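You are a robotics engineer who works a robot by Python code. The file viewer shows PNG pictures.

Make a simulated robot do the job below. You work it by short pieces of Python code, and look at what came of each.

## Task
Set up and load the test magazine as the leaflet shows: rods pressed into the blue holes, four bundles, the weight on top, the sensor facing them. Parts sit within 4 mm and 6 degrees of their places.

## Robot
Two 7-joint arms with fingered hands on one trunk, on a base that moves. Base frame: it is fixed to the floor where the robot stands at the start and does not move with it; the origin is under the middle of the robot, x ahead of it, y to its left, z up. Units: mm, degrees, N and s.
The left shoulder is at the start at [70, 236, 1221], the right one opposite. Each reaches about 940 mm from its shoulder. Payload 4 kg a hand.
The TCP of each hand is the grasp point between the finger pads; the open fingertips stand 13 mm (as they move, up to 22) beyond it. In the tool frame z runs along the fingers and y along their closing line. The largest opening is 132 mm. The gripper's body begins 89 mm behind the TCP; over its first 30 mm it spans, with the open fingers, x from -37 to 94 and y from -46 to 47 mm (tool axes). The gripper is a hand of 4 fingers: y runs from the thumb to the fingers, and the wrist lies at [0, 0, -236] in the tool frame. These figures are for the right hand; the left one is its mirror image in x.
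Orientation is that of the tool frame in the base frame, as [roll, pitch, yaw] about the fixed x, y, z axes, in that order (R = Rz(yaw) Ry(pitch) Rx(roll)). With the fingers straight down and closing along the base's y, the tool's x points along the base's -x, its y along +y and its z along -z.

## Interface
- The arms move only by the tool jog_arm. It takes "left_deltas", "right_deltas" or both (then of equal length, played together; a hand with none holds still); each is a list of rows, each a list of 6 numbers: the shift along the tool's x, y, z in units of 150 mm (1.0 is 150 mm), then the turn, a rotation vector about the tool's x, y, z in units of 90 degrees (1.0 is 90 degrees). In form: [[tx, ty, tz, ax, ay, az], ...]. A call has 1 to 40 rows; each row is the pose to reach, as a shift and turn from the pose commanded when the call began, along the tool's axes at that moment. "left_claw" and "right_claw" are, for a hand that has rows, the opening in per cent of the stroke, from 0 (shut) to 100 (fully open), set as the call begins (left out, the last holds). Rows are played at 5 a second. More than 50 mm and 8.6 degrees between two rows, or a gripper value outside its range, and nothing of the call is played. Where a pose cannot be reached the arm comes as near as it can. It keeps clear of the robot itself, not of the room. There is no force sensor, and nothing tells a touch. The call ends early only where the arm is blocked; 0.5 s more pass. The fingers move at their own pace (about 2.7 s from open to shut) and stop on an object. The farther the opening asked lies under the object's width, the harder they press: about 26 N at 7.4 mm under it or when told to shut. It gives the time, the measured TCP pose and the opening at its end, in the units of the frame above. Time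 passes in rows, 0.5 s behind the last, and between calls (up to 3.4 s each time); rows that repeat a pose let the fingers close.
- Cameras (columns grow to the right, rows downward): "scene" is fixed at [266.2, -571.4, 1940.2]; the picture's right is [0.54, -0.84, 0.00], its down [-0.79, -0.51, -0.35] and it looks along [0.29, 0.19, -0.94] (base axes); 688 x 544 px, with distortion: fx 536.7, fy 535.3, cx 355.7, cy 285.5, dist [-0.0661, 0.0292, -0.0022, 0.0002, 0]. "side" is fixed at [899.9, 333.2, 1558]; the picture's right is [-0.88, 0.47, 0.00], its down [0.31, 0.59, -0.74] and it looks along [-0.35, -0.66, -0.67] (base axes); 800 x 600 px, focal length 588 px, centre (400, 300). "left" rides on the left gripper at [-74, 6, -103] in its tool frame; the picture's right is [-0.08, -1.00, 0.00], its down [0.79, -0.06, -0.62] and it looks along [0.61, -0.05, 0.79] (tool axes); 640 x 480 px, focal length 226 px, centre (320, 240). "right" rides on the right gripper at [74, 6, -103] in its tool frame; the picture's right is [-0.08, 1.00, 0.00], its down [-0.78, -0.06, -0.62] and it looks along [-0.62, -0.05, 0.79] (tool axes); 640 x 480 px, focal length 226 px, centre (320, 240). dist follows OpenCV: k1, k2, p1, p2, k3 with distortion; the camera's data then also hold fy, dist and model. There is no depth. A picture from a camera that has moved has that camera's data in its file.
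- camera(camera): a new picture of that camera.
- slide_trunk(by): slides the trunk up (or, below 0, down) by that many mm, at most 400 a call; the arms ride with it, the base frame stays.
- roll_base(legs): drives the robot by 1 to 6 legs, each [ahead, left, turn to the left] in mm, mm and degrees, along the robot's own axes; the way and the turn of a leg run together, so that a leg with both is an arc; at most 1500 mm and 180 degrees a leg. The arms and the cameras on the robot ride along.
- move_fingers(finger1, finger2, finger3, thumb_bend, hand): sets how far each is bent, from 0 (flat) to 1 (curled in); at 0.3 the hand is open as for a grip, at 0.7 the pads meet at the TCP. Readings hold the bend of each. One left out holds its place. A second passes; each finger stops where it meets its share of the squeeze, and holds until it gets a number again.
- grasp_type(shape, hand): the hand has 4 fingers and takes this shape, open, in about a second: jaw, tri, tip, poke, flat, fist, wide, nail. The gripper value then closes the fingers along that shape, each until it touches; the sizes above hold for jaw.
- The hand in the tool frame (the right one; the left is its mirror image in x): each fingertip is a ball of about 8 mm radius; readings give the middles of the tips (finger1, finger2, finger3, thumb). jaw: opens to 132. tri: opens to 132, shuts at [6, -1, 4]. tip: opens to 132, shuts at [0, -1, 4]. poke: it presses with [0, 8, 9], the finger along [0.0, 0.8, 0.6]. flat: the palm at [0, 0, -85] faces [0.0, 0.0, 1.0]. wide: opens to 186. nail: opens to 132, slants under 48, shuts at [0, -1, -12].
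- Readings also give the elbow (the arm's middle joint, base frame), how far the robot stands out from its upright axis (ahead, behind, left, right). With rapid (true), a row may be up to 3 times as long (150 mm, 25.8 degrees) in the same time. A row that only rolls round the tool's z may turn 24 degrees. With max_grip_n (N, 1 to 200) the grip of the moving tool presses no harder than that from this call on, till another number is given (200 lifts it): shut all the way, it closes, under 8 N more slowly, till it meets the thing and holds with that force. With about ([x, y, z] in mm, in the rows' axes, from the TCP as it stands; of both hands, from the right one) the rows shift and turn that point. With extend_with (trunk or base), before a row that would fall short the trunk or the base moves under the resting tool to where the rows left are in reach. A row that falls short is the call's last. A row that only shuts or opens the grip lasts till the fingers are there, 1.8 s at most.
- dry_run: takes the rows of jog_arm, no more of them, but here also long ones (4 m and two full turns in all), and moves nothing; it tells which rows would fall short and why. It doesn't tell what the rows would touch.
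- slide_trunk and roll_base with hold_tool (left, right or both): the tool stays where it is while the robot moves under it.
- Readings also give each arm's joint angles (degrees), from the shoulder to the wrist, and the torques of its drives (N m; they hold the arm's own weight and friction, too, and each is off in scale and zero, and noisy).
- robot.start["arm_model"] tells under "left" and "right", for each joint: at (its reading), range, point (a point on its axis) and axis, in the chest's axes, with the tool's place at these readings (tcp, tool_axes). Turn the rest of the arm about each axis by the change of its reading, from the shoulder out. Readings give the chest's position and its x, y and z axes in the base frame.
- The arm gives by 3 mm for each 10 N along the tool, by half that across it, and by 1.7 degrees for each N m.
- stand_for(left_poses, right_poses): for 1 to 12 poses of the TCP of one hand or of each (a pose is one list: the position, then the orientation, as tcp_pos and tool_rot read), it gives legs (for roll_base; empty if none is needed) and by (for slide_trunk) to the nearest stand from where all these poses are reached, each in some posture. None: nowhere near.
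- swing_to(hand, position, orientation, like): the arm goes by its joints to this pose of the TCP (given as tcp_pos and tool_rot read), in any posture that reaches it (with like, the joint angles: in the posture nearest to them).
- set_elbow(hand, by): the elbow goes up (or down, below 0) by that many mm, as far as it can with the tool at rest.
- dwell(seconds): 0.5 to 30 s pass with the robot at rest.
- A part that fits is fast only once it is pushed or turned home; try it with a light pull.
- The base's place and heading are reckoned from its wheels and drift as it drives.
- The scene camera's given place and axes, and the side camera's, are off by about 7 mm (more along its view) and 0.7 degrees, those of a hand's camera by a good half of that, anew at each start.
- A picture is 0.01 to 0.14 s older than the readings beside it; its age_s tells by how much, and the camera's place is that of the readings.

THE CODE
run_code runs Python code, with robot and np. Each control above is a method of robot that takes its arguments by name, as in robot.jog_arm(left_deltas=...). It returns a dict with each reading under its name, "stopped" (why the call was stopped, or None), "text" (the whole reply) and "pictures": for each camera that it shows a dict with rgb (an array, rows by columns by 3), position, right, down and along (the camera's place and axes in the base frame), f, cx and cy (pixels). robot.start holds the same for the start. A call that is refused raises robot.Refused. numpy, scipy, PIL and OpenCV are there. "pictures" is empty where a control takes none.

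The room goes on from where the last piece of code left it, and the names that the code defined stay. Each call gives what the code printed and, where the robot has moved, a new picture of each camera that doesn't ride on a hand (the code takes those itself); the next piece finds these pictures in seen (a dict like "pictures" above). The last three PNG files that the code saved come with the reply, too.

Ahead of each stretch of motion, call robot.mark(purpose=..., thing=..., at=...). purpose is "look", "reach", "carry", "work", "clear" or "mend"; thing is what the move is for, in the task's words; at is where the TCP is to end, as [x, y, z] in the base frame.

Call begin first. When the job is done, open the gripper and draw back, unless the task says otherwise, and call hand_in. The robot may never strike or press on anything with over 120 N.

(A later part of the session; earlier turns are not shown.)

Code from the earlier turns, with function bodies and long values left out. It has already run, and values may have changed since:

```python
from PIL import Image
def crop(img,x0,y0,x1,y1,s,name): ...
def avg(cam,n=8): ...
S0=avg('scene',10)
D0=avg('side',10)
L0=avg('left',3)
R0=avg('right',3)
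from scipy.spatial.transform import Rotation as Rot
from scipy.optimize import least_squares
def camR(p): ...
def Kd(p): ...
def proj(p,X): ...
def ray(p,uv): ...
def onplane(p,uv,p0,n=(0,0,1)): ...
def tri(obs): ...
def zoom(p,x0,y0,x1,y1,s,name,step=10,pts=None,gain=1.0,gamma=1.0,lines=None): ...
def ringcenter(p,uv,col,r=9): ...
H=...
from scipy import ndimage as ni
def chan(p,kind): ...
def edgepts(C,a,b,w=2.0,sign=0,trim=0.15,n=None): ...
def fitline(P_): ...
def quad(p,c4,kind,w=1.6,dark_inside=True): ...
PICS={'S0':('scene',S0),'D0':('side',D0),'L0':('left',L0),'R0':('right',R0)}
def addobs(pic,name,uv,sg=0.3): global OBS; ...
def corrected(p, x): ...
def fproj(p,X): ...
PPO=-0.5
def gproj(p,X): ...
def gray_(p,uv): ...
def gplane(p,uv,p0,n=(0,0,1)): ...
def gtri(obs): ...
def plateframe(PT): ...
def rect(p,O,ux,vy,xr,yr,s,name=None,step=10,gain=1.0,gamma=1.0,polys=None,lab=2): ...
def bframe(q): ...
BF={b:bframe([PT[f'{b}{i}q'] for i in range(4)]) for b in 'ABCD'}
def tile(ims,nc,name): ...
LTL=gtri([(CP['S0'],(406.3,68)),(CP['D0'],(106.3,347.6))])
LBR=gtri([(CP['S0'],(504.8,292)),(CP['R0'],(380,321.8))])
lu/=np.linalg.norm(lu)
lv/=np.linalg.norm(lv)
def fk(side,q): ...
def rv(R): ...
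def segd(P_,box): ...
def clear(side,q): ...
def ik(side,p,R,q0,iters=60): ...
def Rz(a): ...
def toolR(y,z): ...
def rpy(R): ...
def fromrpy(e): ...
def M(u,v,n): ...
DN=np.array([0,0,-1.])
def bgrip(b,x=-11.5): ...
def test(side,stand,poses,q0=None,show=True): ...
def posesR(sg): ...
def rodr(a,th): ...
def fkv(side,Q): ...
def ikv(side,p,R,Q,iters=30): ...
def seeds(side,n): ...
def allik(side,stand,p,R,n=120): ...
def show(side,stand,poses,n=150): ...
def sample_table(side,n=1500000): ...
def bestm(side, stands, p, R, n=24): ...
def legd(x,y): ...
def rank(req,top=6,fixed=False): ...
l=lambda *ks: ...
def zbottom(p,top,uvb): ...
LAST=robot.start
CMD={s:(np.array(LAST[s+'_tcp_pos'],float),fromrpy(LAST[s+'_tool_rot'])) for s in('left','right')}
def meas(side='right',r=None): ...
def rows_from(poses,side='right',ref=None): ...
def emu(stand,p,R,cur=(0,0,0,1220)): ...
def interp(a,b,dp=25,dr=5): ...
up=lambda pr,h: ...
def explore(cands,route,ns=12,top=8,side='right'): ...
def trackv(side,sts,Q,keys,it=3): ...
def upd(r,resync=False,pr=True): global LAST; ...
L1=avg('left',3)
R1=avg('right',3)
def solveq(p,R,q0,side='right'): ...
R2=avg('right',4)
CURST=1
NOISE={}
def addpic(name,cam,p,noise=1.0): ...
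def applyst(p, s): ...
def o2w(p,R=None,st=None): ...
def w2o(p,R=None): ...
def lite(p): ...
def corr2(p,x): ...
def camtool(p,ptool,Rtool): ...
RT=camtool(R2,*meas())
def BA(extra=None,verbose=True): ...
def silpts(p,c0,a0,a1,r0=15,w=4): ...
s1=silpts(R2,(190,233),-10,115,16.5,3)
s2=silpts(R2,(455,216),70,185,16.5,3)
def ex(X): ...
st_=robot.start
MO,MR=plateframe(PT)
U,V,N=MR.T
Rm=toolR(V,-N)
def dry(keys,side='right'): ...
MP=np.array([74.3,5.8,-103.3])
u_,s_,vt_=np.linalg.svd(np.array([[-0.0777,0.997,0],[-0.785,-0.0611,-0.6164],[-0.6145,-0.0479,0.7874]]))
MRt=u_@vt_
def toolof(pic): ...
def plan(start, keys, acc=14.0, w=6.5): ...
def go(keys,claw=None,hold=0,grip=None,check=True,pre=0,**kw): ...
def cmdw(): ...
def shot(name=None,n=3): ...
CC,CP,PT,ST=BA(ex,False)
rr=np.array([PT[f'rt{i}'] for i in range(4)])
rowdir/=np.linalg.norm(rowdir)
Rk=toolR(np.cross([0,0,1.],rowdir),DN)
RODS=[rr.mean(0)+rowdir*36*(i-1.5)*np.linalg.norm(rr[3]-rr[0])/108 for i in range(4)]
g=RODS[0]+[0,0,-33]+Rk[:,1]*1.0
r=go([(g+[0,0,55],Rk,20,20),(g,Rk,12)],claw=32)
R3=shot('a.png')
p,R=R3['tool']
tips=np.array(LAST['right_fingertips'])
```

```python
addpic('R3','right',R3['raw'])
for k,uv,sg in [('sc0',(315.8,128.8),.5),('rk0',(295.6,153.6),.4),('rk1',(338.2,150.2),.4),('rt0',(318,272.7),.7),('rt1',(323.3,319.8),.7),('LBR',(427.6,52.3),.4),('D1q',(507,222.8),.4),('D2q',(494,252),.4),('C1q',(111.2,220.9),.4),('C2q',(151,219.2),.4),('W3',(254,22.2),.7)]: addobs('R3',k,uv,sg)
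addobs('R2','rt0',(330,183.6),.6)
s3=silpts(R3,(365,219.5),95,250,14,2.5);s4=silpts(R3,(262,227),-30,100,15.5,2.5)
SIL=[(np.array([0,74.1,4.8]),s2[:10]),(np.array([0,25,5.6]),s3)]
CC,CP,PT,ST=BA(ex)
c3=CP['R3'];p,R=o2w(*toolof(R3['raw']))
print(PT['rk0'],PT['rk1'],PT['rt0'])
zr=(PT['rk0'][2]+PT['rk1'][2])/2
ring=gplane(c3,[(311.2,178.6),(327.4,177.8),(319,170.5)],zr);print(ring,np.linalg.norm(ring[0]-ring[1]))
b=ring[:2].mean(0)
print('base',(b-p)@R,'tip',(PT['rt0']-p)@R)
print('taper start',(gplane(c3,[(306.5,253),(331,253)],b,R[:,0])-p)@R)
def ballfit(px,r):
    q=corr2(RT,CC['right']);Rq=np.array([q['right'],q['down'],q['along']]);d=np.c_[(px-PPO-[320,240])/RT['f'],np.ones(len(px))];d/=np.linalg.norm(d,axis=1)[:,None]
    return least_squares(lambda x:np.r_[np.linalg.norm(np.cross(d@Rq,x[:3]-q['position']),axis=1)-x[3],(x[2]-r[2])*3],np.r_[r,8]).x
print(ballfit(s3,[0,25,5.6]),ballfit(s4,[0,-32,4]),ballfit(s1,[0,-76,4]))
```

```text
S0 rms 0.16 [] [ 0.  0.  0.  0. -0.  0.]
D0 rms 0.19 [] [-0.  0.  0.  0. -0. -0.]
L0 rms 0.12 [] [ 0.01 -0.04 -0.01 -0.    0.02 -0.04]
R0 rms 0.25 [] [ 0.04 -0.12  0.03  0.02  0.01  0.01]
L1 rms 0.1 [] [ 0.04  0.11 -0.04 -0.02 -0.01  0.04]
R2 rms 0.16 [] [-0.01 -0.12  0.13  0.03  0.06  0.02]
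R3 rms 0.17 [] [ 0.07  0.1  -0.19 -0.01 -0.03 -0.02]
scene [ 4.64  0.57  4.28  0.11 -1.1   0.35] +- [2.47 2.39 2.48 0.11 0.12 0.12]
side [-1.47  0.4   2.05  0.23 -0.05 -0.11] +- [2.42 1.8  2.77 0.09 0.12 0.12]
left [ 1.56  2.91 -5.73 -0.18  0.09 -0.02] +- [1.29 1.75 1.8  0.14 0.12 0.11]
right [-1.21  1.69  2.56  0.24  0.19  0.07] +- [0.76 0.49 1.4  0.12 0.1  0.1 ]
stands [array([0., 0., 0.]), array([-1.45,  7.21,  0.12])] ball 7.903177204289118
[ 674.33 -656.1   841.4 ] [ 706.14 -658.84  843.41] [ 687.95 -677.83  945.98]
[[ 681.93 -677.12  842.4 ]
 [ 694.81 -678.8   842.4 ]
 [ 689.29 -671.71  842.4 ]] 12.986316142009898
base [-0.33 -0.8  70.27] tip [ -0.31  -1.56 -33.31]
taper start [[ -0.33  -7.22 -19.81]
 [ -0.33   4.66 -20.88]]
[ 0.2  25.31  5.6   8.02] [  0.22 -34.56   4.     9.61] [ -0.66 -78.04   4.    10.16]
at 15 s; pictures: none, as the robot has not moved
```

```python
def refresh():
    global MO,MR,U,V,N,Rm,HOLE
    MO,MR=plateframe(PT);U,V,N=MR.T;Rm=toolR(V,-N);HOLE={k:((PT[k]-MO)@MR)[:2] for k in('B1','B2','B3','B4','post')}
refresh();print(HOLE)
ZT=822.5
def boxd(X,c,R,h): return segd((X-c)@R,(np.zeros(3),np.array(h,float)))
def capd(X,a,b,r):
    t=np.clip((X-a)@(b-a)/((b-a)@(b-a)),0,1);return np.linalg.norm(X-a-t[:,None]*(b-a),axis=1)-r
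OBST={'table':lambda X:boxd(X,np.array([680,-430,ZT-15]),Rz(-6.2),[350,430,15]),
'plate':lambda X:boxd(X,M(0,0,-10),MR,[135,84,10]),'foot':lambda X:boxd(X,np.array([520,-410,860]),Rz(-6.3),[65,110,40]),
'post':lambda X:boxd(X,M(*HOLE['post'],8),MR,[6,6,9]),
'leaflet':lambda X:boxd(X,(LTL[0]+LBR[0])/2,np.c_[lu,lv,np.cross(lu,lv)],[212,150,3]),
'weight':lambda X:capd(X,np.array([697,-496,825.]),np.array([697,-496,843.]),14),
'sensor':lambda X:boxd(X,np.array([710,-253,838.]),np.eye(3),[17,17,17])}
for i in range(4): OBST[f'rack{i}']=lambda X,i=i:capd(X,RODS[i]-[0,0,103],RODS[i]-[0,0,5],6)
OBST['rack']=lambda X:boxd(X,np.mean(RODS,0)*[1,1,0]+[0,0,832.5],Rk,[74,16,10])
for b in 'ABCD': OBST['b'+b]=lambda X,b=b:boxd(X,BF[b][0]-25*BF[b][1]-[0,0,8],np.c_[BF[b][1],BF[b][2],[0,0,1]],[86,52,8])
def seg(a,b,r,n=6): return [np.r_[np.array(a,float)*(1-f)+np.array(b,float)*f,r] for f in np.linspace(0,1,n)]
def handspheres(tips=None):
    tips=np.array(LAST['right_fingertips'] if tips is None else tips,float);s=[]
    for t_ in tips:
        sgn=np.sign(t_[1]+1);kn=np.array([t_[0],sgn*max(46,abs(t_[1])*.55+30),-42])
        s+=seg(t_,kn,10)+seg(kn,[t_[0],sgn*36,-92],12)
    s+=seg([0,0,-128],[0,0,-236],44)+seg([76,6,-104],[45,3,-125],18,3)
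    return np.array(s)
def clearance(poses,held=None,skip=(),tips=None):
    out={}
    for nm,sp in(('hand',handspheres(tips)),('held',held)):
        if sp is None: continue
        X=np.concatenate([p+sp[:,:3]@R.T for p,R in poses]);rr=np.tile(sp[:,3],len(poses))
        for k,f in OBST.items():
            if k in skip: continue
            d=f(X)-rr;i=d.argmin()
            if d[i]<30: out[nm+':'+k]=(round(float(d[i]),1),int(i//len(sp)))
    print('clearance',len(poses),'rows',out)
def preview(keys,held=None,skip=(),tips=None,start=None,**kw): clearance(plan(start or cmdw(),keys,**kw),held,skip,tips)
def grip(claw,gripn=None,n=1):
    a=dict(right_deltas=[[0.]*6]*n,right_claw=float(claw/132*100))
    if gripn: a['max_grip_n']=gripn
    return upd(robot.jog_arm(**a))
r=grip(0)
R4=shot('a.png')
del OBST['rack0']
RODH=np.array(seg([0,-1,-28],[0,-1,85],6,12))
def carrykeys(h,nn=105):
    p0,R0_=cmdw();u,v=HOLE[h]
    return [(p0+[0,0,70],R0_,16,35),(M(110,75,140),Rm,40,90),(M(u,v+1,nn+22),Rm,36,25),(M(u,v+1,nn),Rm,12)]
preview(carrykeys('B2'),RODH)
```

```text
{'B1': array([-92.06,  -6.22]), 'B2': array([-29.81, -40.52]), 'B3': array([ 54.26, -40.48]), 'B4': array([92.56, -6.04]), 'post': array([-61.76,  57.75])}
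t 18.1 stopped None tcp [689.4, -686.2, 913.1] [180.0, 0.1, 83.9] gap 8.6 q [45.4, 1.5, 2.0, 41.9, 8.6, -87.0, -4.8]
   tips [[23.1, 79.0, 3.5], [0.5, 7.8, 5.3], [-23.4, 82.3, 2.1], [0.1, -16.0, 1.9]] tau [16.01, 1.62, -1.39, 8.96, 0.12, -0.22, -0.01] base [-9.9, -409.9, -0.2] chest [-2.5, -413.4, 1421.8]
tool-cmd (tool axes) [-0.65  1.9  -0.16] [-0.03  0.03 -0.23]
clearance 19 rows {'hand:rack1': (21.0, 0), 'held:table': (9.2, 0), 'held:plate': (9.5, 9), 'held:foot': (10.9, 18), 'held:rack1': (23.3, 0), 'held:rack': (-10.8, 0)}
at 18 s; pictures: scene, side, a.png
```

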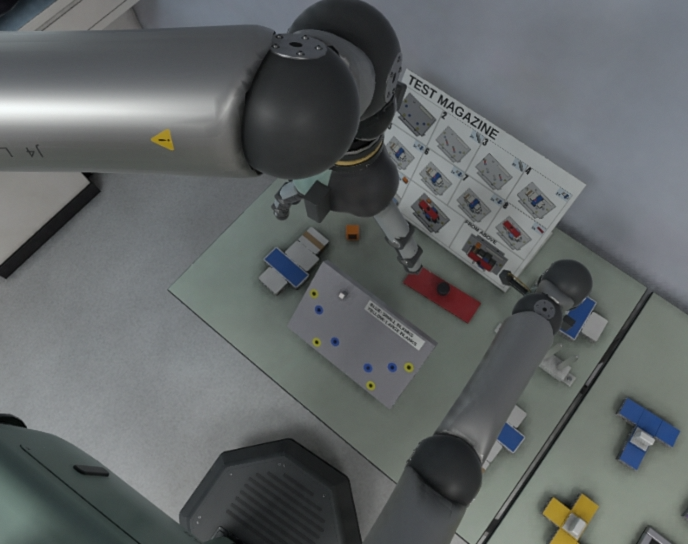

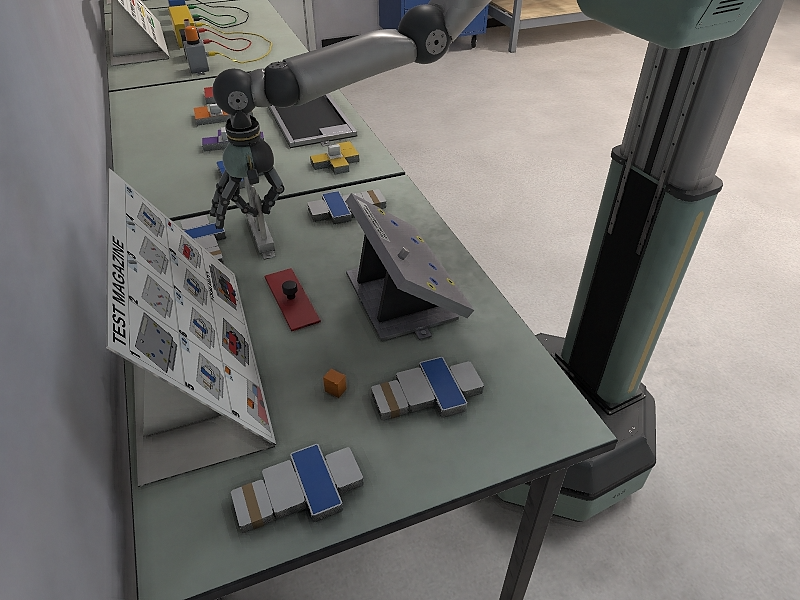

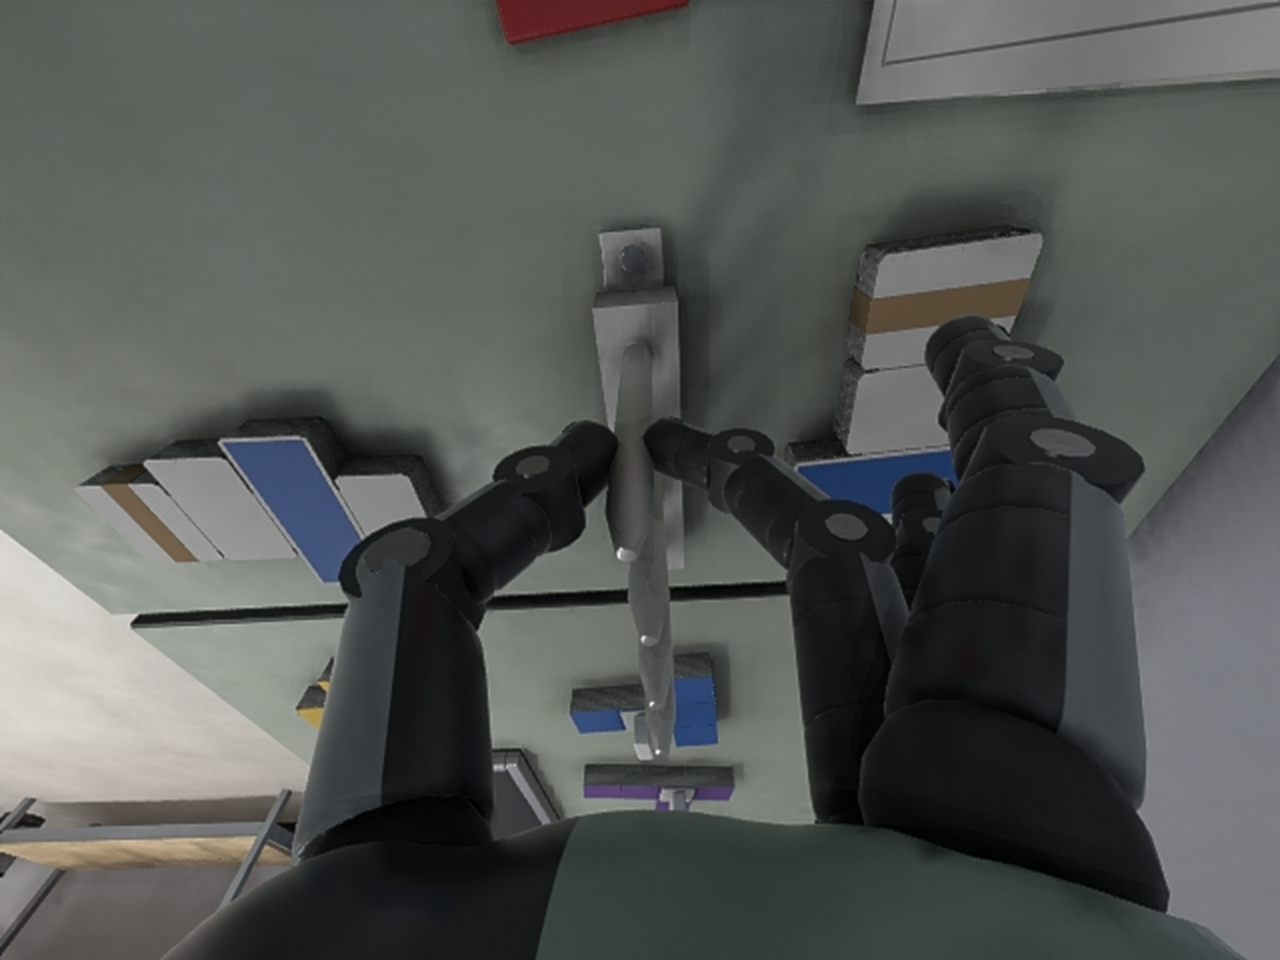

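```python
def carrykeys(h,nn=105,dy=0):
    p0,R0_=cmdw();u,v=HOLE[h];p0=p0+R0_[:,1]*dy
    k=[(p0+[0,0,2],R0_,5,1)] if dy else []
    return k+[(p0+[0,0,30],R0_,10,5),(p0+[0,0,85],R0_,22,45),(M(115,75,155),Rm,40,90),(M(u,v+4,nn+18),Rm,36,18),(M(u,v+4,nn),Rm,12)]
k=carrykeys('B2',108,2.5);preview(k,RODH,skip=('foot',))
robot.mark(purpose='carry',thing='first rod to the lower left blue hole',at=w2o(M(*HOLE['B2'],70)).tolist())
r=go(k)
R5=shot('a.png')
```

```text
clearance 20 rows {'hand:rack1': (21.4, 0), 'held:table': (5.4, 0), 'held:plate': (17.0, 19), 'held:rack1': (23.4, 0), 'held:rack': (-14.6, 0)}
rows 20
t 23.3 stopped None tcp [399.5, -374.3, 986.2] [140.2, 0.1, 83.7] gap 0.0 q [36.1, 16.3, -87.3, 115.7, -13.2, -103.8, 105.3]
   tips [[22.4, 77.9, 3.5], [0.2, 3.4, 4.9], [-23.2, 77.8, 3.3], [-0.1, -7.8, 3.1]] tau [8.97, -3.17, 5.8, 6.52, 0.48, -0.03, 0.01] base [-9.9, -409.9, -0.2] chest [-3.9, -411.9, 1421.9]
   off [0.5 0.4 1.3] [-0.1  0.2  0. ]
tool-cmd (tool axes) [-0.1   1.41 -0.04] [ 0.2  -0.05 -0.06]
at 23 s; pictures: scene, side, a.png
```

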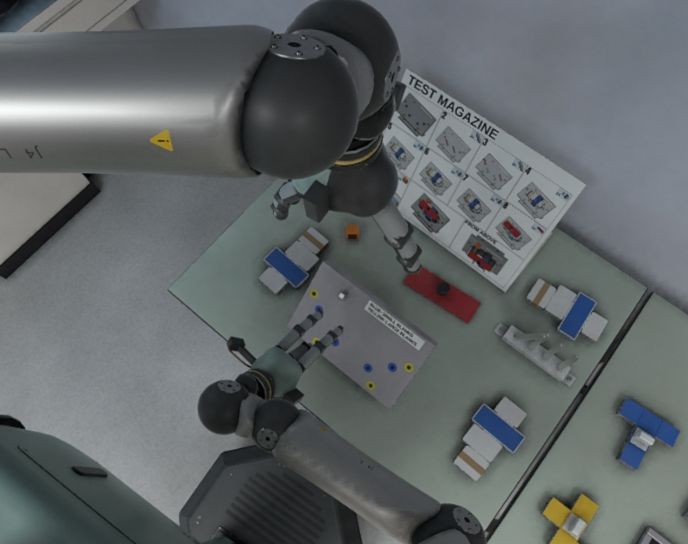

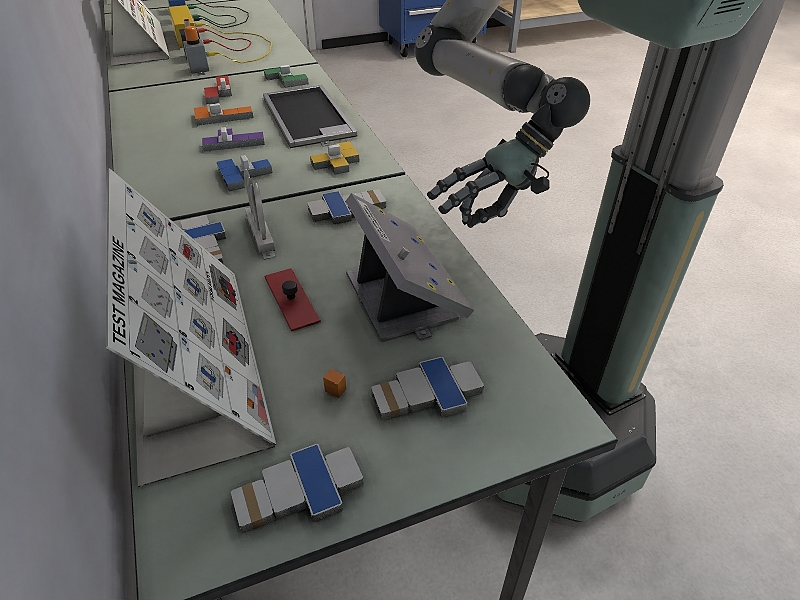

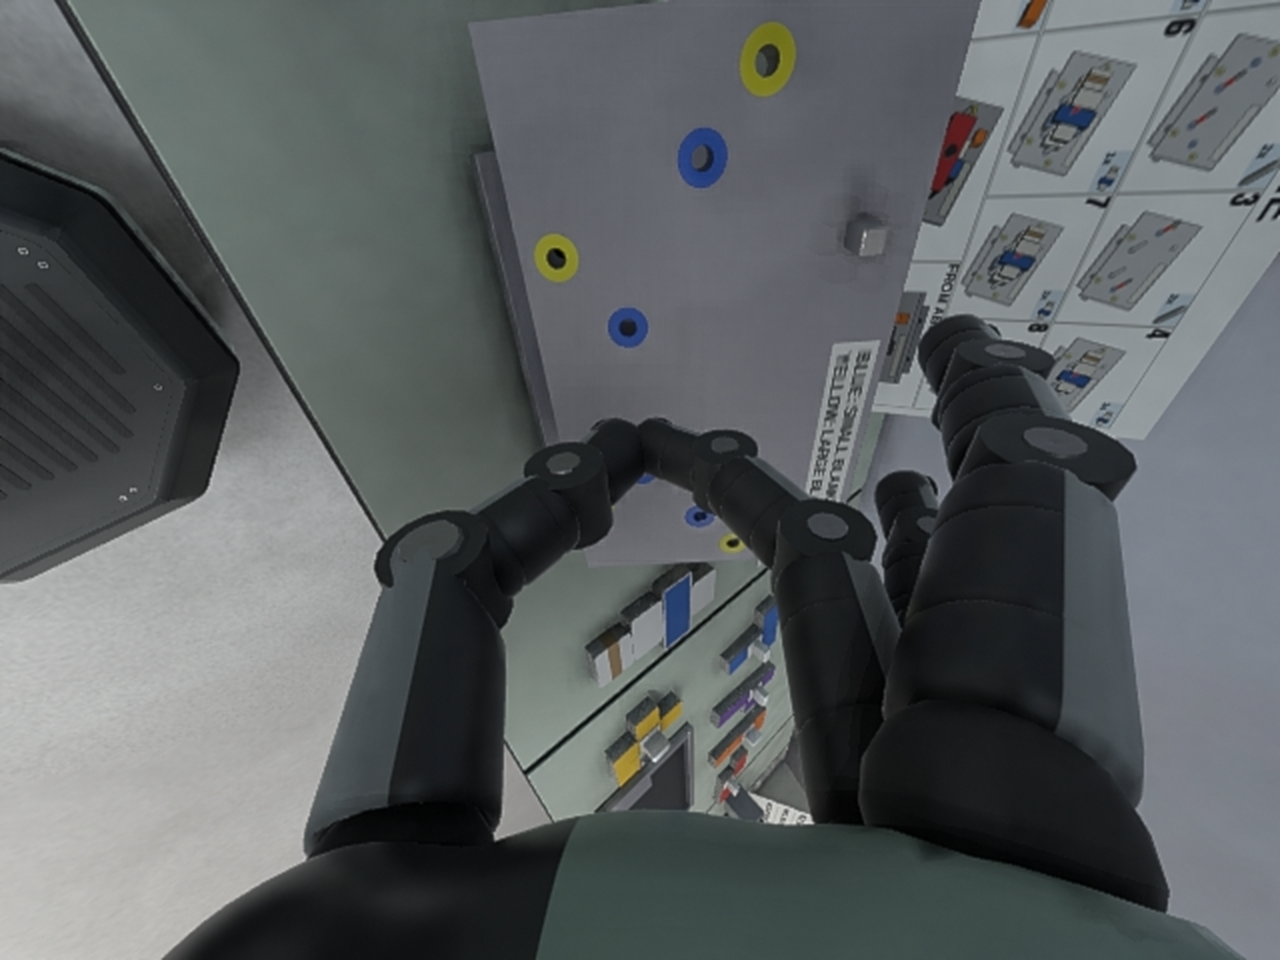

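```python
def fixed(cam,n=5):
    p=avg(cam,n);return corrected(p,CC[cam])
S1=fixed('scene');D1=fixed('side')
tile([zoom(S0,485,300,595,400,6,None,gain=1.4),zoom(S1,485,300,595,400,6,None,gain=1.4),zoom(D0,215,160,325,260,6,None,gain=1.3),zoom(D1,215,160,325,260,6,None,gain=1.3)],2,'a.png')
```

```text
at 23 s; pictures: a.png
```

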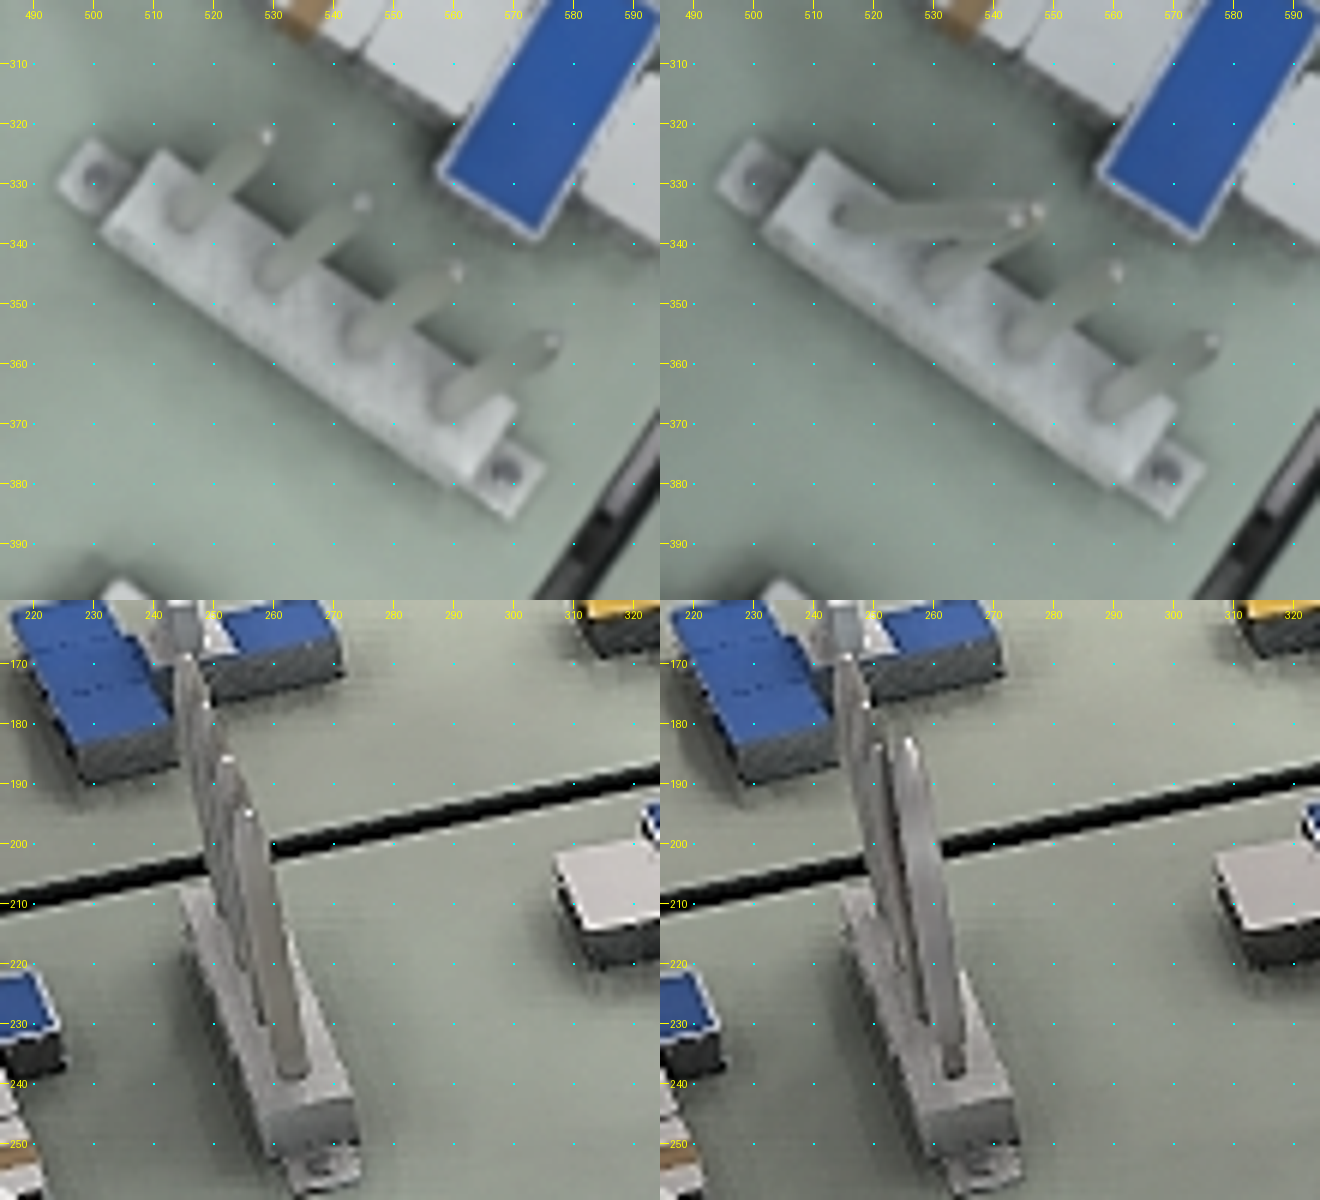

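```python
tile([zoom(R3,285,160,355,290,9,None,gain=1.6),zoom(R4,285,160,355,290,9,None,gain=1.6)],2,'a.png')
L2=avg('left',4)
Image.fromarray(L2['rgb']).save('c.png')
tile([zoom(S1,505,322,555,352,14,None,gain=1.4,step=5),zoom(D1,240,175,275,245,14,None,gain=1.4,step=5)],2,'b.png')
print(gtri([(S1,(544,336)),(D1,(256,183.3))]),gtri([(S1,(547.6,334.6)),(D1,(251,184.3))]),RODS[:2])
```

```text
(array([ 676.08, -713.5 ,  949.82]), [array([-0.3,  0.2]), array([-0.3, -0.1])]) (array([ 684.38, -718.93,  946.66]), [array([ 0., -0.]), array([0.1, 0. ])]) [array([ 687.44, -677.26,  945.8 ]), array([ 683.49, -712.88,  945.8 ])]
at 23 s; pictures: a.png, c.png, b.png
```

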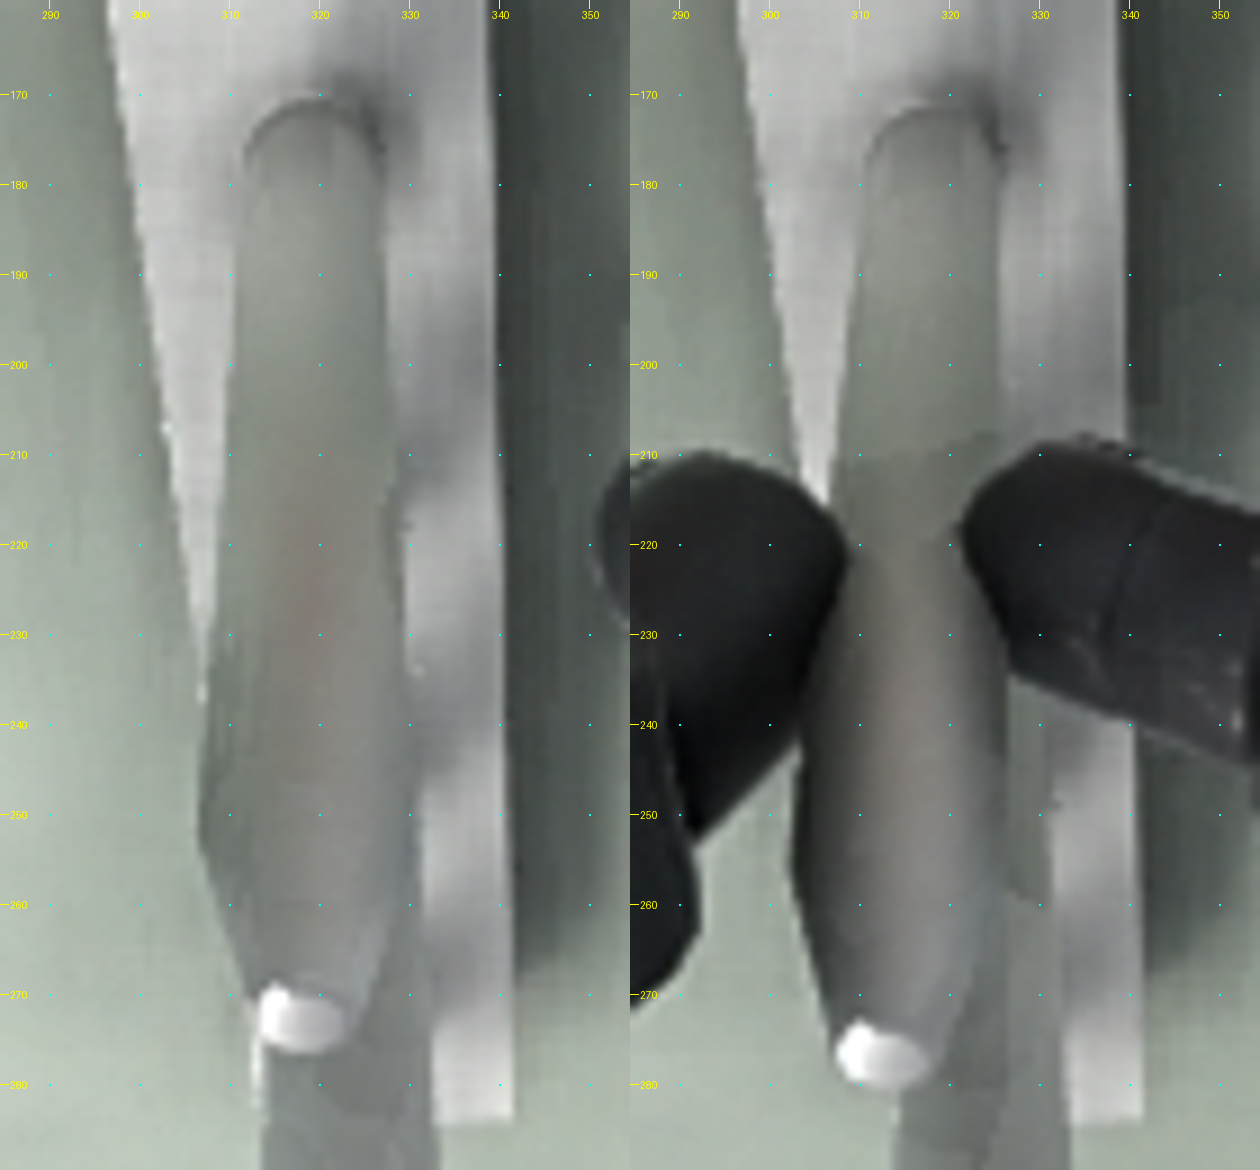

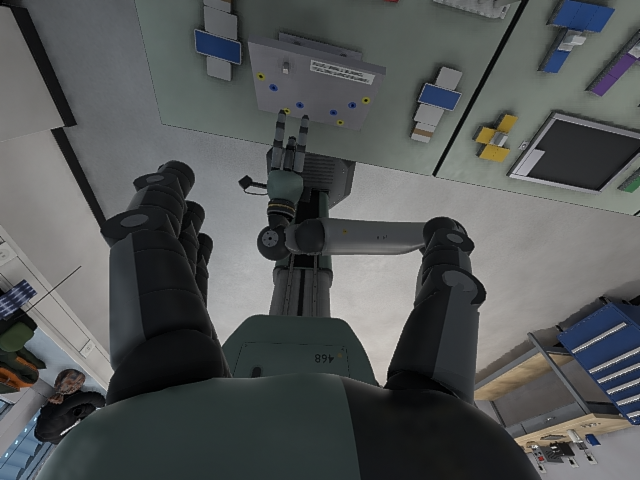

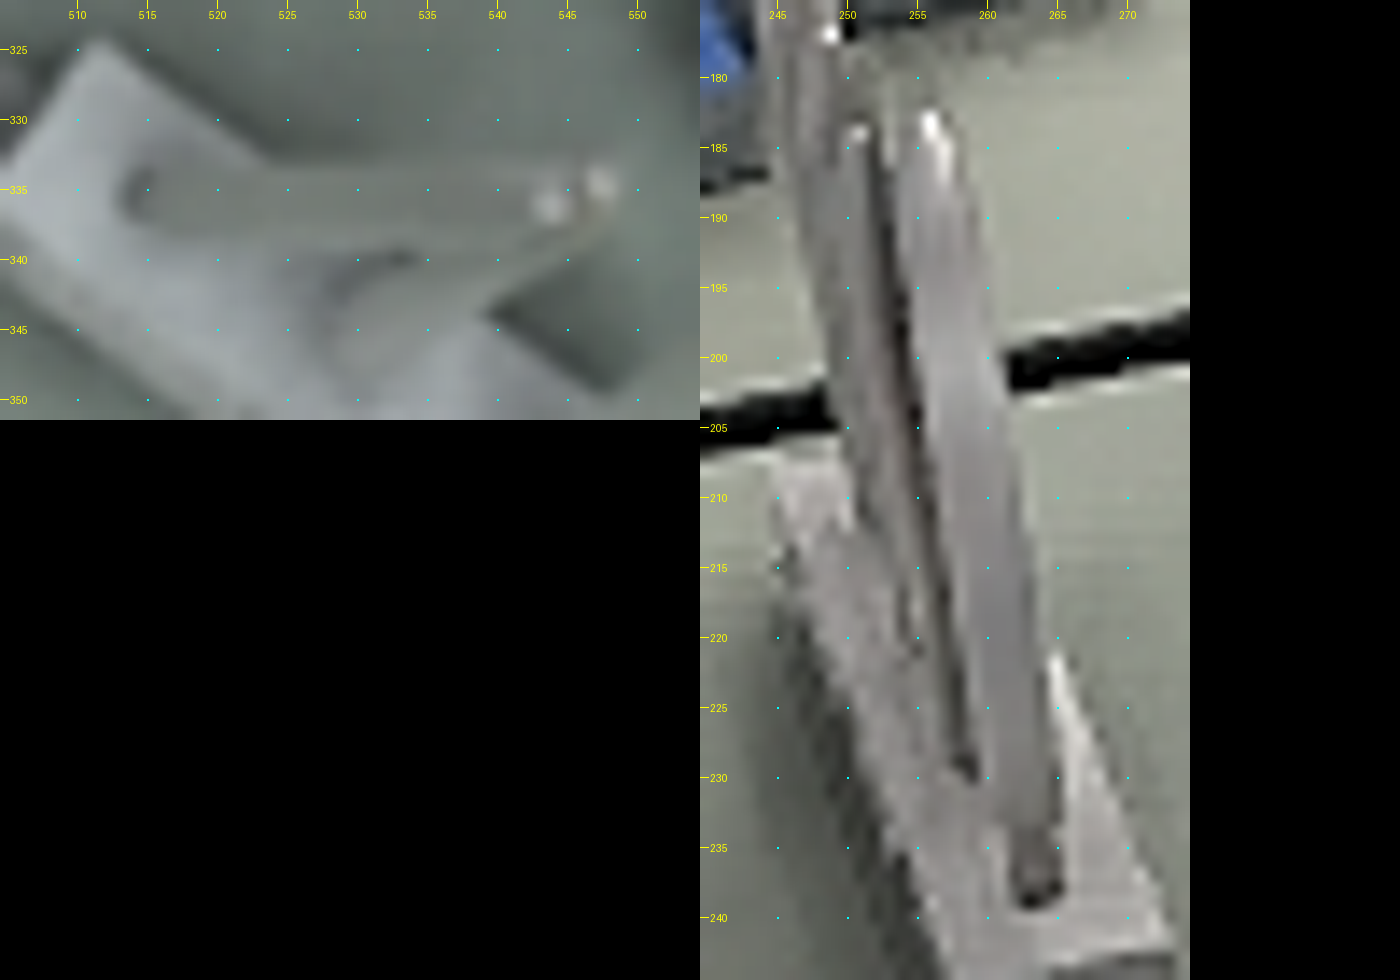

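```python
print(LAST['right_bend'],LAST['right_fingertips'])
def ringfit(p,name,r=10.,R_=None):
    # fit the outer rim of a coloured ring in the plate's plane; gives the pixel of its centre
    c=PT[name];img=p.get('f32',p['rgb']).astype(float)
    C=(img[...,2]-img[...,0]) if name[0]=='B' else ((img[...,0]+img[...,1])/2-img[...,2])
    lum=img.sum(2)
    for it in range(3):
        pts=[];w=(4,2,1.5)[it]
        for a in np.linspace(0,2*np.pi,48,endpoint=False):
            d=U*np.cos(a)+V*np.sin(a);ss=np.arange(r-w-1.5,r+w+1.5,.05);uv=fproj(p,c+ss[:,None]*d)
            if uv.min()<1 or uv[:,0].max()>C.shape[1]-2 or uv[:,1].max()>C.shape[0]-2: continue
            v=ni.map_coordinates(C,[uv[:,1],uv[:,0]],order=1);l=ni.map_coordinates(lum,[uv[:,1],uv[:,0]],order=1)
            if v[:25].mean()-v[-10:].mean()<25 and v.max()-v[-10:].mean()<40: continue
            if l[-10:].mean()<170: continue
            g=-ni.gaussian_filter1d(v,10,order=1,mode='nearest');g[np.abs(ss-r)>w]=-1;pts.append([ss[g.argmax()]*np.cos(a),ss[g.argmax()]*np.sin(a)])
        if len(pts)<14: return None
        pts=np.array(pts);full=len(pts)>36
        s=least_squares(lambda x:np.r_[np.linalg.norm(pts-x[:2],axis=1)-x[2],(x[2]-r)*(0.01 if full else 10)],[0,0,r],loss='cauchy',f_scale=.2)
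        c=c+U*s.x[0]+V*s.x[1]
    return fproj(p,c[None])[0],(c-PT[name])@MR,s.x[2],len(pts),np.median(np.abs(s.fun))
for k in H:
    print(k,ringfit(R5,k))
zoom(R5,220,0,480,290,5,'a.png',gain=1.4,pts=gproj(R5,[PT[k] for k in list(H)+['post','Pbl','Pbr']]))
zoom(R5,285,275,365,350,10,'b.png',gain=1.4,pts=gproj(R5,[PT[f'C{i}q'] for i in range(4)]))
```

```text
[0.27, 0.72, 0.26, 0.71] [[22.4, 77.9, 3.5], [0.2, 3.4, 4.9], [-23.2, 77.8, 3.3], [-0.1, -7.8, 3.1]]
Y1 (array([383.25,  29.9 ]), array([ 1.51, -1.33,  0.  ]), np.float64(9.299940082393622), 48, np.float64(0.006836896110085533))
B1 (array([350.74,  78.84]), array([ 1.48, -1.26, -0.  ]), np.float64(9.30662920305844), 48, np.float64(0.009581040555415754))
Y2 (array([277.73, 128.82]), array([ 1.49, -1.37, -0.  ]), np.float64(9.280772094988045), 48, np.float64(0.02560214759818713))
B2 (array([313.52, 163.47]), array([ 1.37, -1.09, -0.  ]), np.float64(9.256798464295837), 48, np.float64(0.04251898612288585))
B3 None
Y3 None
B4 (array([350.25, 257.57]), array([ 0.81, -0.42,  0.  ]), np.float64(9.99314048475347), 32, np.float64(0.14322099661366572))
Y4 (array([366.8 , 270.91]), array([ 0.67, -0.39,  0.  ]), np.float64(9.989838068760658), 32, np.float64(0.293658879360704))
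at 23 s; pictures: a.png, b.png
```

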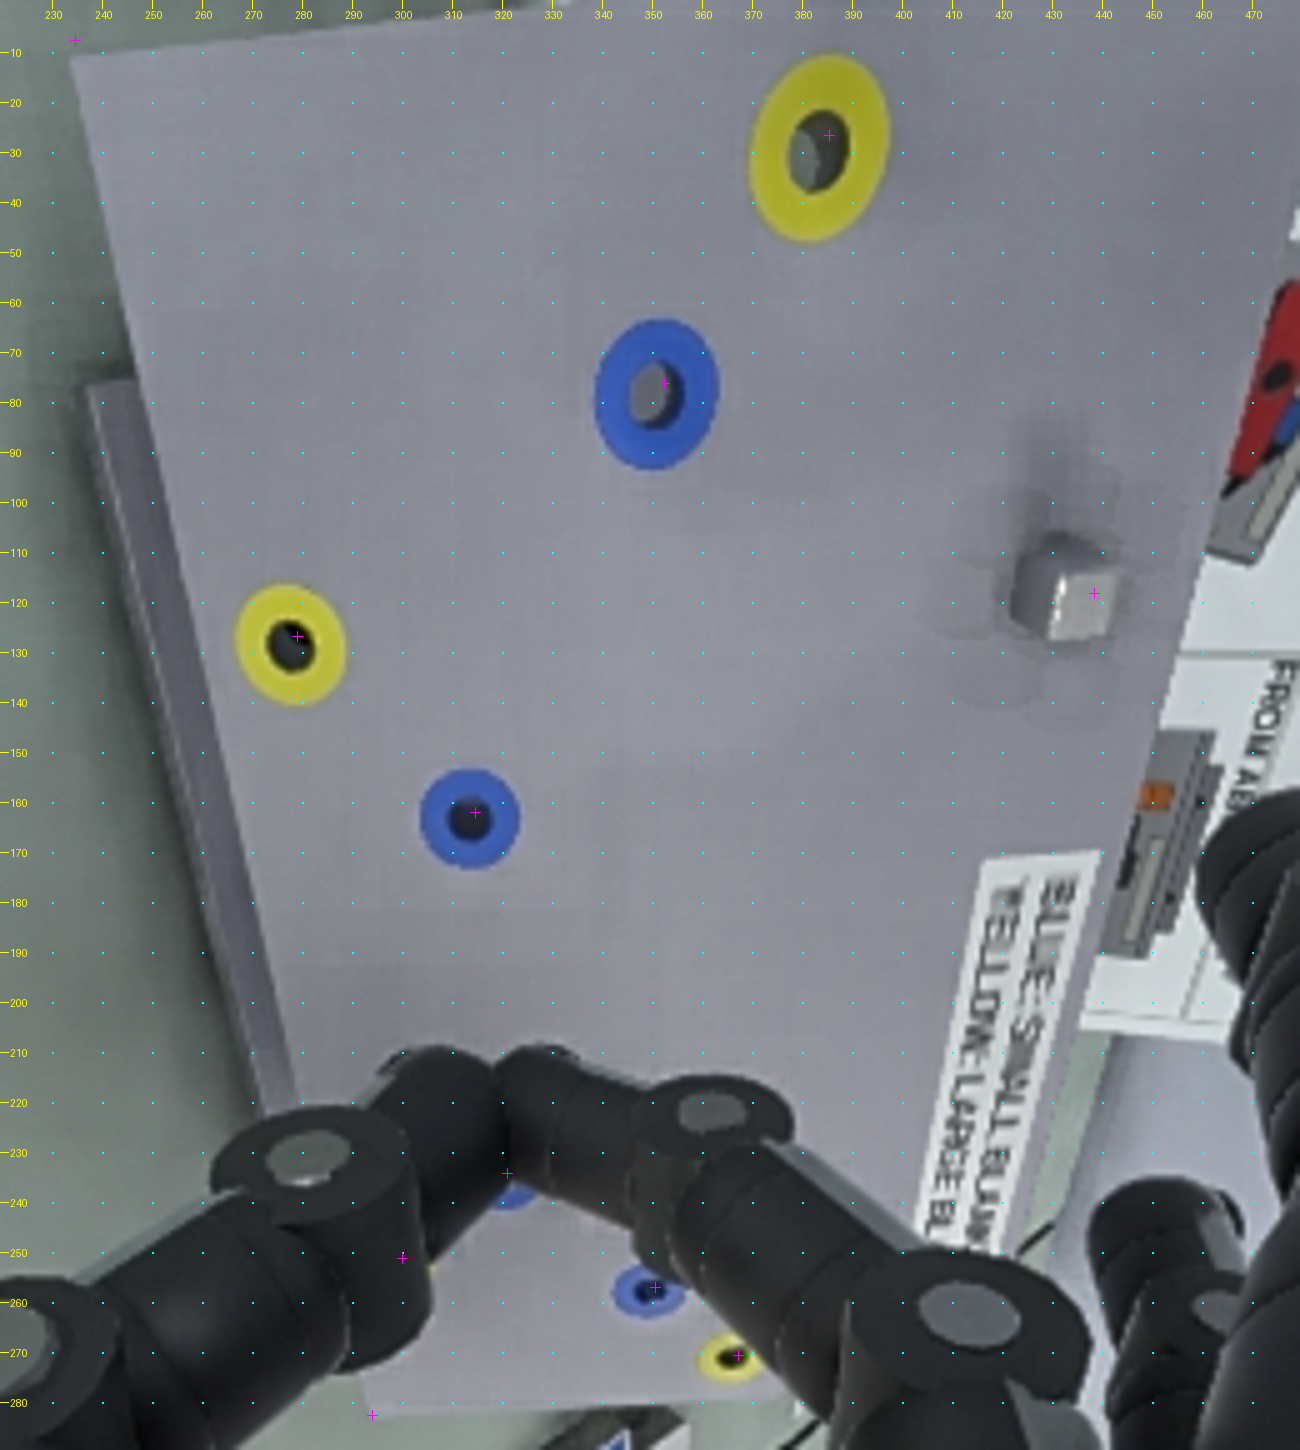

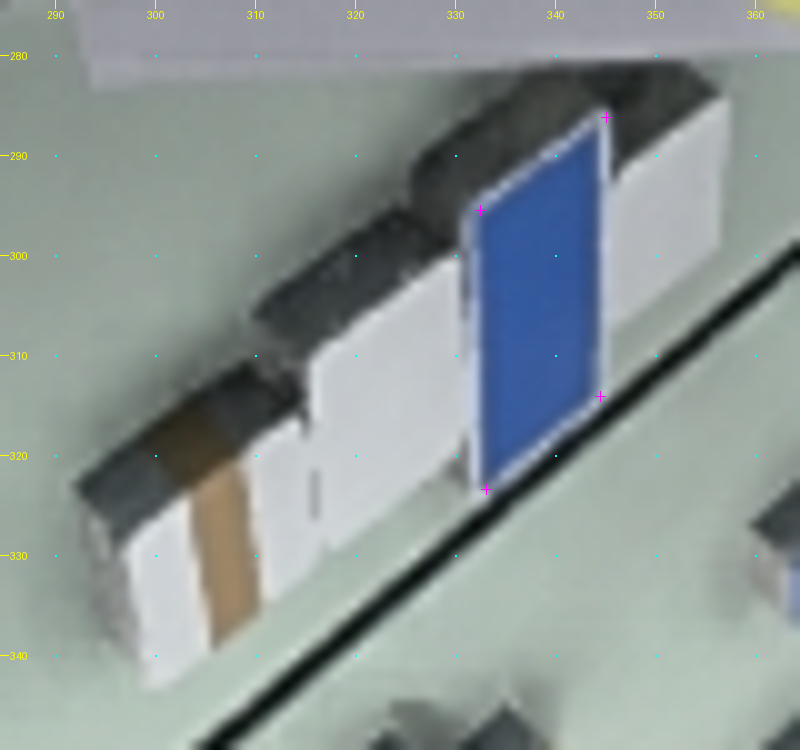

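```python
addpic('R5','right',R5['raw'])
for k in('Y1','B1','Y2','B2'): addobs('R5',k,ringfit(R5,k,9.3)[0],0.12)
addobs('R5','B4',(349.5,257.6),.4);addobs('R5','Y4',(366,270.8),.4);addobs('R5','Pbl',(233.6,11),.4);addobs('R5','Pbr',(293.6,283.3),.5);addobs('R5','post',(436.4,120.5),.6)
q=quad(R5,gproj(R5,[PT[f'C{i}q'] for i in range(4)])+[-.3,0],'R',1.2)
for i in range(4): addobs('R5',f'C{i}q',q[i],.4)
for k in PICS: NOISE[k]=1.4
def ex(X):
    r=[]
    for ks,sg in (([f'{b}{i}q' for b in 'ABCD' for i in range(4)],.3),([f'W{i}' for i in range(4)],.3),([f'rt{i}' for i in range(4)],.5)):
        zs=np.array([X[k][2] for k in ks if k in X]);r+=list((zs-zs.mean())/sg)
    Pp=np.array([X[k] for k in ['Y1','B1','Y2','B2','B3','Y3','B4','Y4','Ptl','Pbl','Ptr','Pbr']]);c=Pp.mean(0);n=np.linalg.svd(Pp-c)[2][2];n=n*np.sign(n[2])
    r+=list((Pp-c)@n/0.1)
    for a,b in(('Y1','Y4'),('B1','B4'),('B2','B3'),('Y2','Y3')): r.append((X[a][2]-X[b][2])/0.1)
    return np.array(r)
CC,CP,PT,ST=BA(ex);refresh();print(HOLE,np.degrees(np.arccos(N[2])))
S1=corrected(dict(S0,rgb=S1['rgb'],f32=S1['f32']),CC['scene']);D1=corrected(dict(D0,rgb=D1['rgb'],f32=D1['f32']),CC['side'])
rr=np.array([PT[f'rt{i}'] for i in range(4)]);rowdir=rr[3]-rr[0];rowdir[2]=0;rowdir/=np.linalg.norm(rowdir)
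Rk=toolR(np.cross([0,0,1.],rowdir),DN)
RODS=[rr.mean(0)+rowdir*36*(i-1.5)*np.linalg.norm(rr[3]-rr[0])/108 for i in range(4)];print(RODS)
T0=gtri([(S1,(544,336)),(D1,(256,183.3))])[0];T1=gtri([(S1,(547.6,334.6)),(D1,(251,184.3))])[0];print(T0,T1,(T0-RODS[0])@Rk,(T1-RODS[0])@Rk)
robot.mark(purpose='mend',thing='first rod, leaning in the rack',at=w2o(RODS[0]+[0,0,-52]).tolist())
def fingers(**kw):
    r=upd(robot.move_fingers(hand='right',**kw));print('   bend',r['right_bend']);return r
r=fingers(finger1=0.75,finger2=0.6,thumb_bend=0.6)
```

```text
S0 rms 0.17 [] [ 0.  0.  0.  0. -0.  0.]
D0 rms 0.2 [] [-0.  0.  0.  0. -0. -0.]
L0 rms 0.15 [] [-0.03  0.   -0.04 -0.02 -0.01 -0.04]
R0 rms 0.25 [] [ 0.04 -0.22  0.19  0.06 -0.02  0.01]
L1 rms 0.1 [] [ 0.15  0.13 -0.03 -0.01  0.04  0.02]
R2 rms 0.17 [] [-0.11 -0.09  0.3   0.04  0.11 -0.  ]
R3 rms 0.18 [] [ 0.1   0.2  -0.14 -0.03 -0.02 -0.06]
R5 rms 0.25 [] [ 0.21 -0.19 -0.37  0.01  0.02  0.04]
scene [ 4.2   1.19  6.45  0.12 -1.08  0.28] +- [2.48 2.33 2.19 0.1  0.12 0.11]
side [-0.25  0.52  4.1   0.22 -0.11 -0.14] +- [2.33 1.69 2.5  0.08 0.11 0.11]
left [ 2.32  2.55 -3.87 -0.14  0.15 -0.08] +- [1.23 1.62 1.52 0.15 0.11 0.11]
right [-0.94  1.59  3.56  0.19  0.23  0.01] +- [0.65 0.48 1.27 0.11 0.1  0.1 ]
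stands [array([0., 0., 0.]), array([-1.28,  8.72,  0.05])] ball 7.8231809598947555
{'B1': array([-91.92,  -6.32]), 'B2': array([-29.84, -40.5 ]), 'B3': array([ 54.12, -40.52]), 'B4': array([92.43, -6.31]), 'post': array([-61.66,  57.58])} 39.96503112306355
[array([ 688.11, -677.32,  945.37]), array([ 684.03, -712.89,  945.37]), array([ 679.94, -748.46,  945.37]), array([ 675.86, -784.03,  945.37])]
[ 676.13 -712.96  949.09] [ 684.42 -718.37  945.94] [-36.77  -7.84  -3.71] [-41.2    1.02  -0.56]
t 24.6 stopped None tcp [399.6, -374.3, 986.3] [140.2, 0.1, 83.7] gap 46.2 q [36.1, 16.3, -87.3, 115.8, -13.2, -103.8, 105.3]
   tips [[23.0, 30.5, 11.1], [-0.9, 24.9, 4.8], [-23.2, 77.8, 3.3], [0.2, -25.4, 4.2]] tau [8.73, -3.4, 6.0, 7.26, 0.51, -0.11, -0.01] base [-9.9, -409.9, -0.2] chest [-3.9, -411.8, 1421.9]
   bend [0.55, 0.6, 0.26, 0.6]
at 25 s; pictures: scene, side
```

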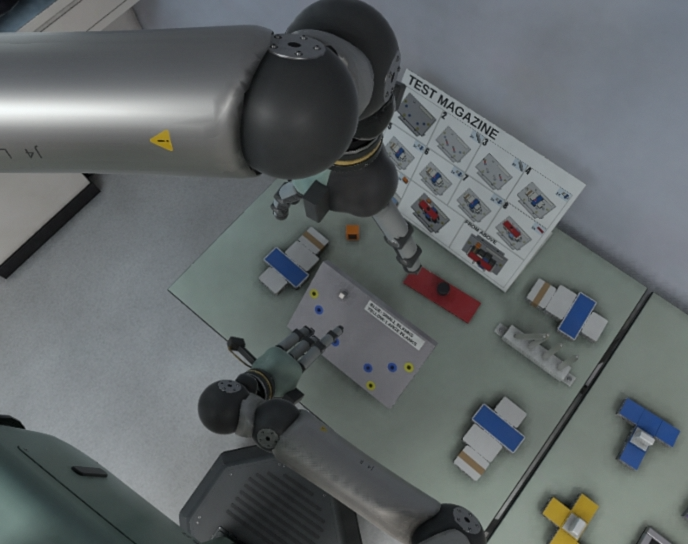

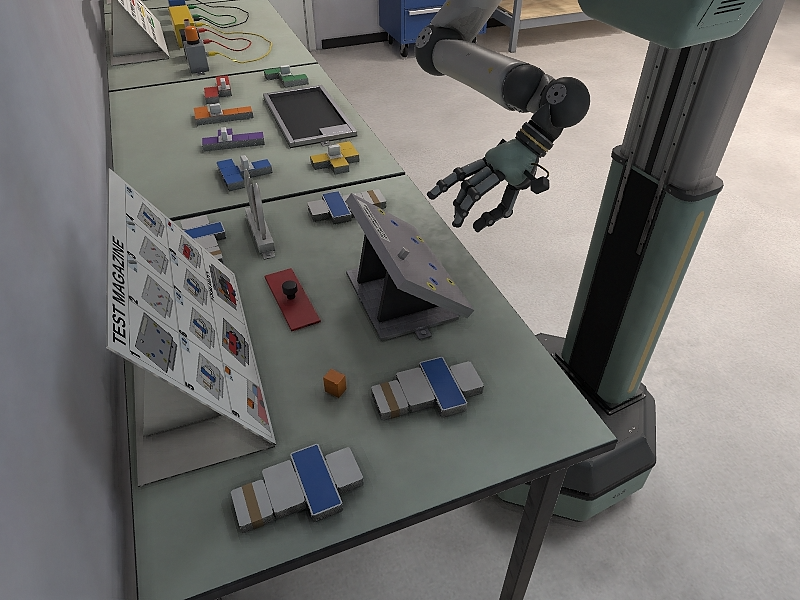

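```python
def K(x,y,z,i=0): return RODS[i]+Rk[:,0]*x+Rk[:,1]*y+[0,0,z]
k=[(M(110,80,115),Rm,40,90),(K(-10,-3,75),Rk,38,30),(K(-19,-3.3,32),Rk,16)]
preview(k,skip=('foot',))
r=go(k);print(r['right_bend'])
R6=shot('a.png')
zoom(R6,270,120,380,300,7,'b.png',gain=1.4,pts=gproj(R6,[T0,T1,K(0,0,-103)]))
```

```text
clearance 16 rows {'hand:rack1': (25.9, 15)}
rows 16
t 29.0 stopped None tcp [682.5, -705.1, 978.8] [-179.9, -0.1, 83.2] gap 19.8 q [43.1, 3.6, 3.4, 56.0, 1.9, -99.2, -0.1]
   tips [[22.4, -1.6, -1.0], [-0.9, 24.9, 4.8], [-23.2, 77.8, 3.3], [0.2, -25.4, 4.2]] tau [15.81, 1.5, -1.26, 9.02, 0.11, 0.02, 0.04] base [-9.9, -409.9, -0.2] chest [-3.4, -412.6, 1423.0]
   off [-1.2 -0.4  1.4] [ 0.1  0.1 -0.2]
[0.75, 0.6, 0.26, 0.6]
tool-cmd (tool axes) [ 0.1  -0.55 -1.11] [0.18 0.02 0.04]
at 29 s; pictures: scene, side, a.png, b.png
```

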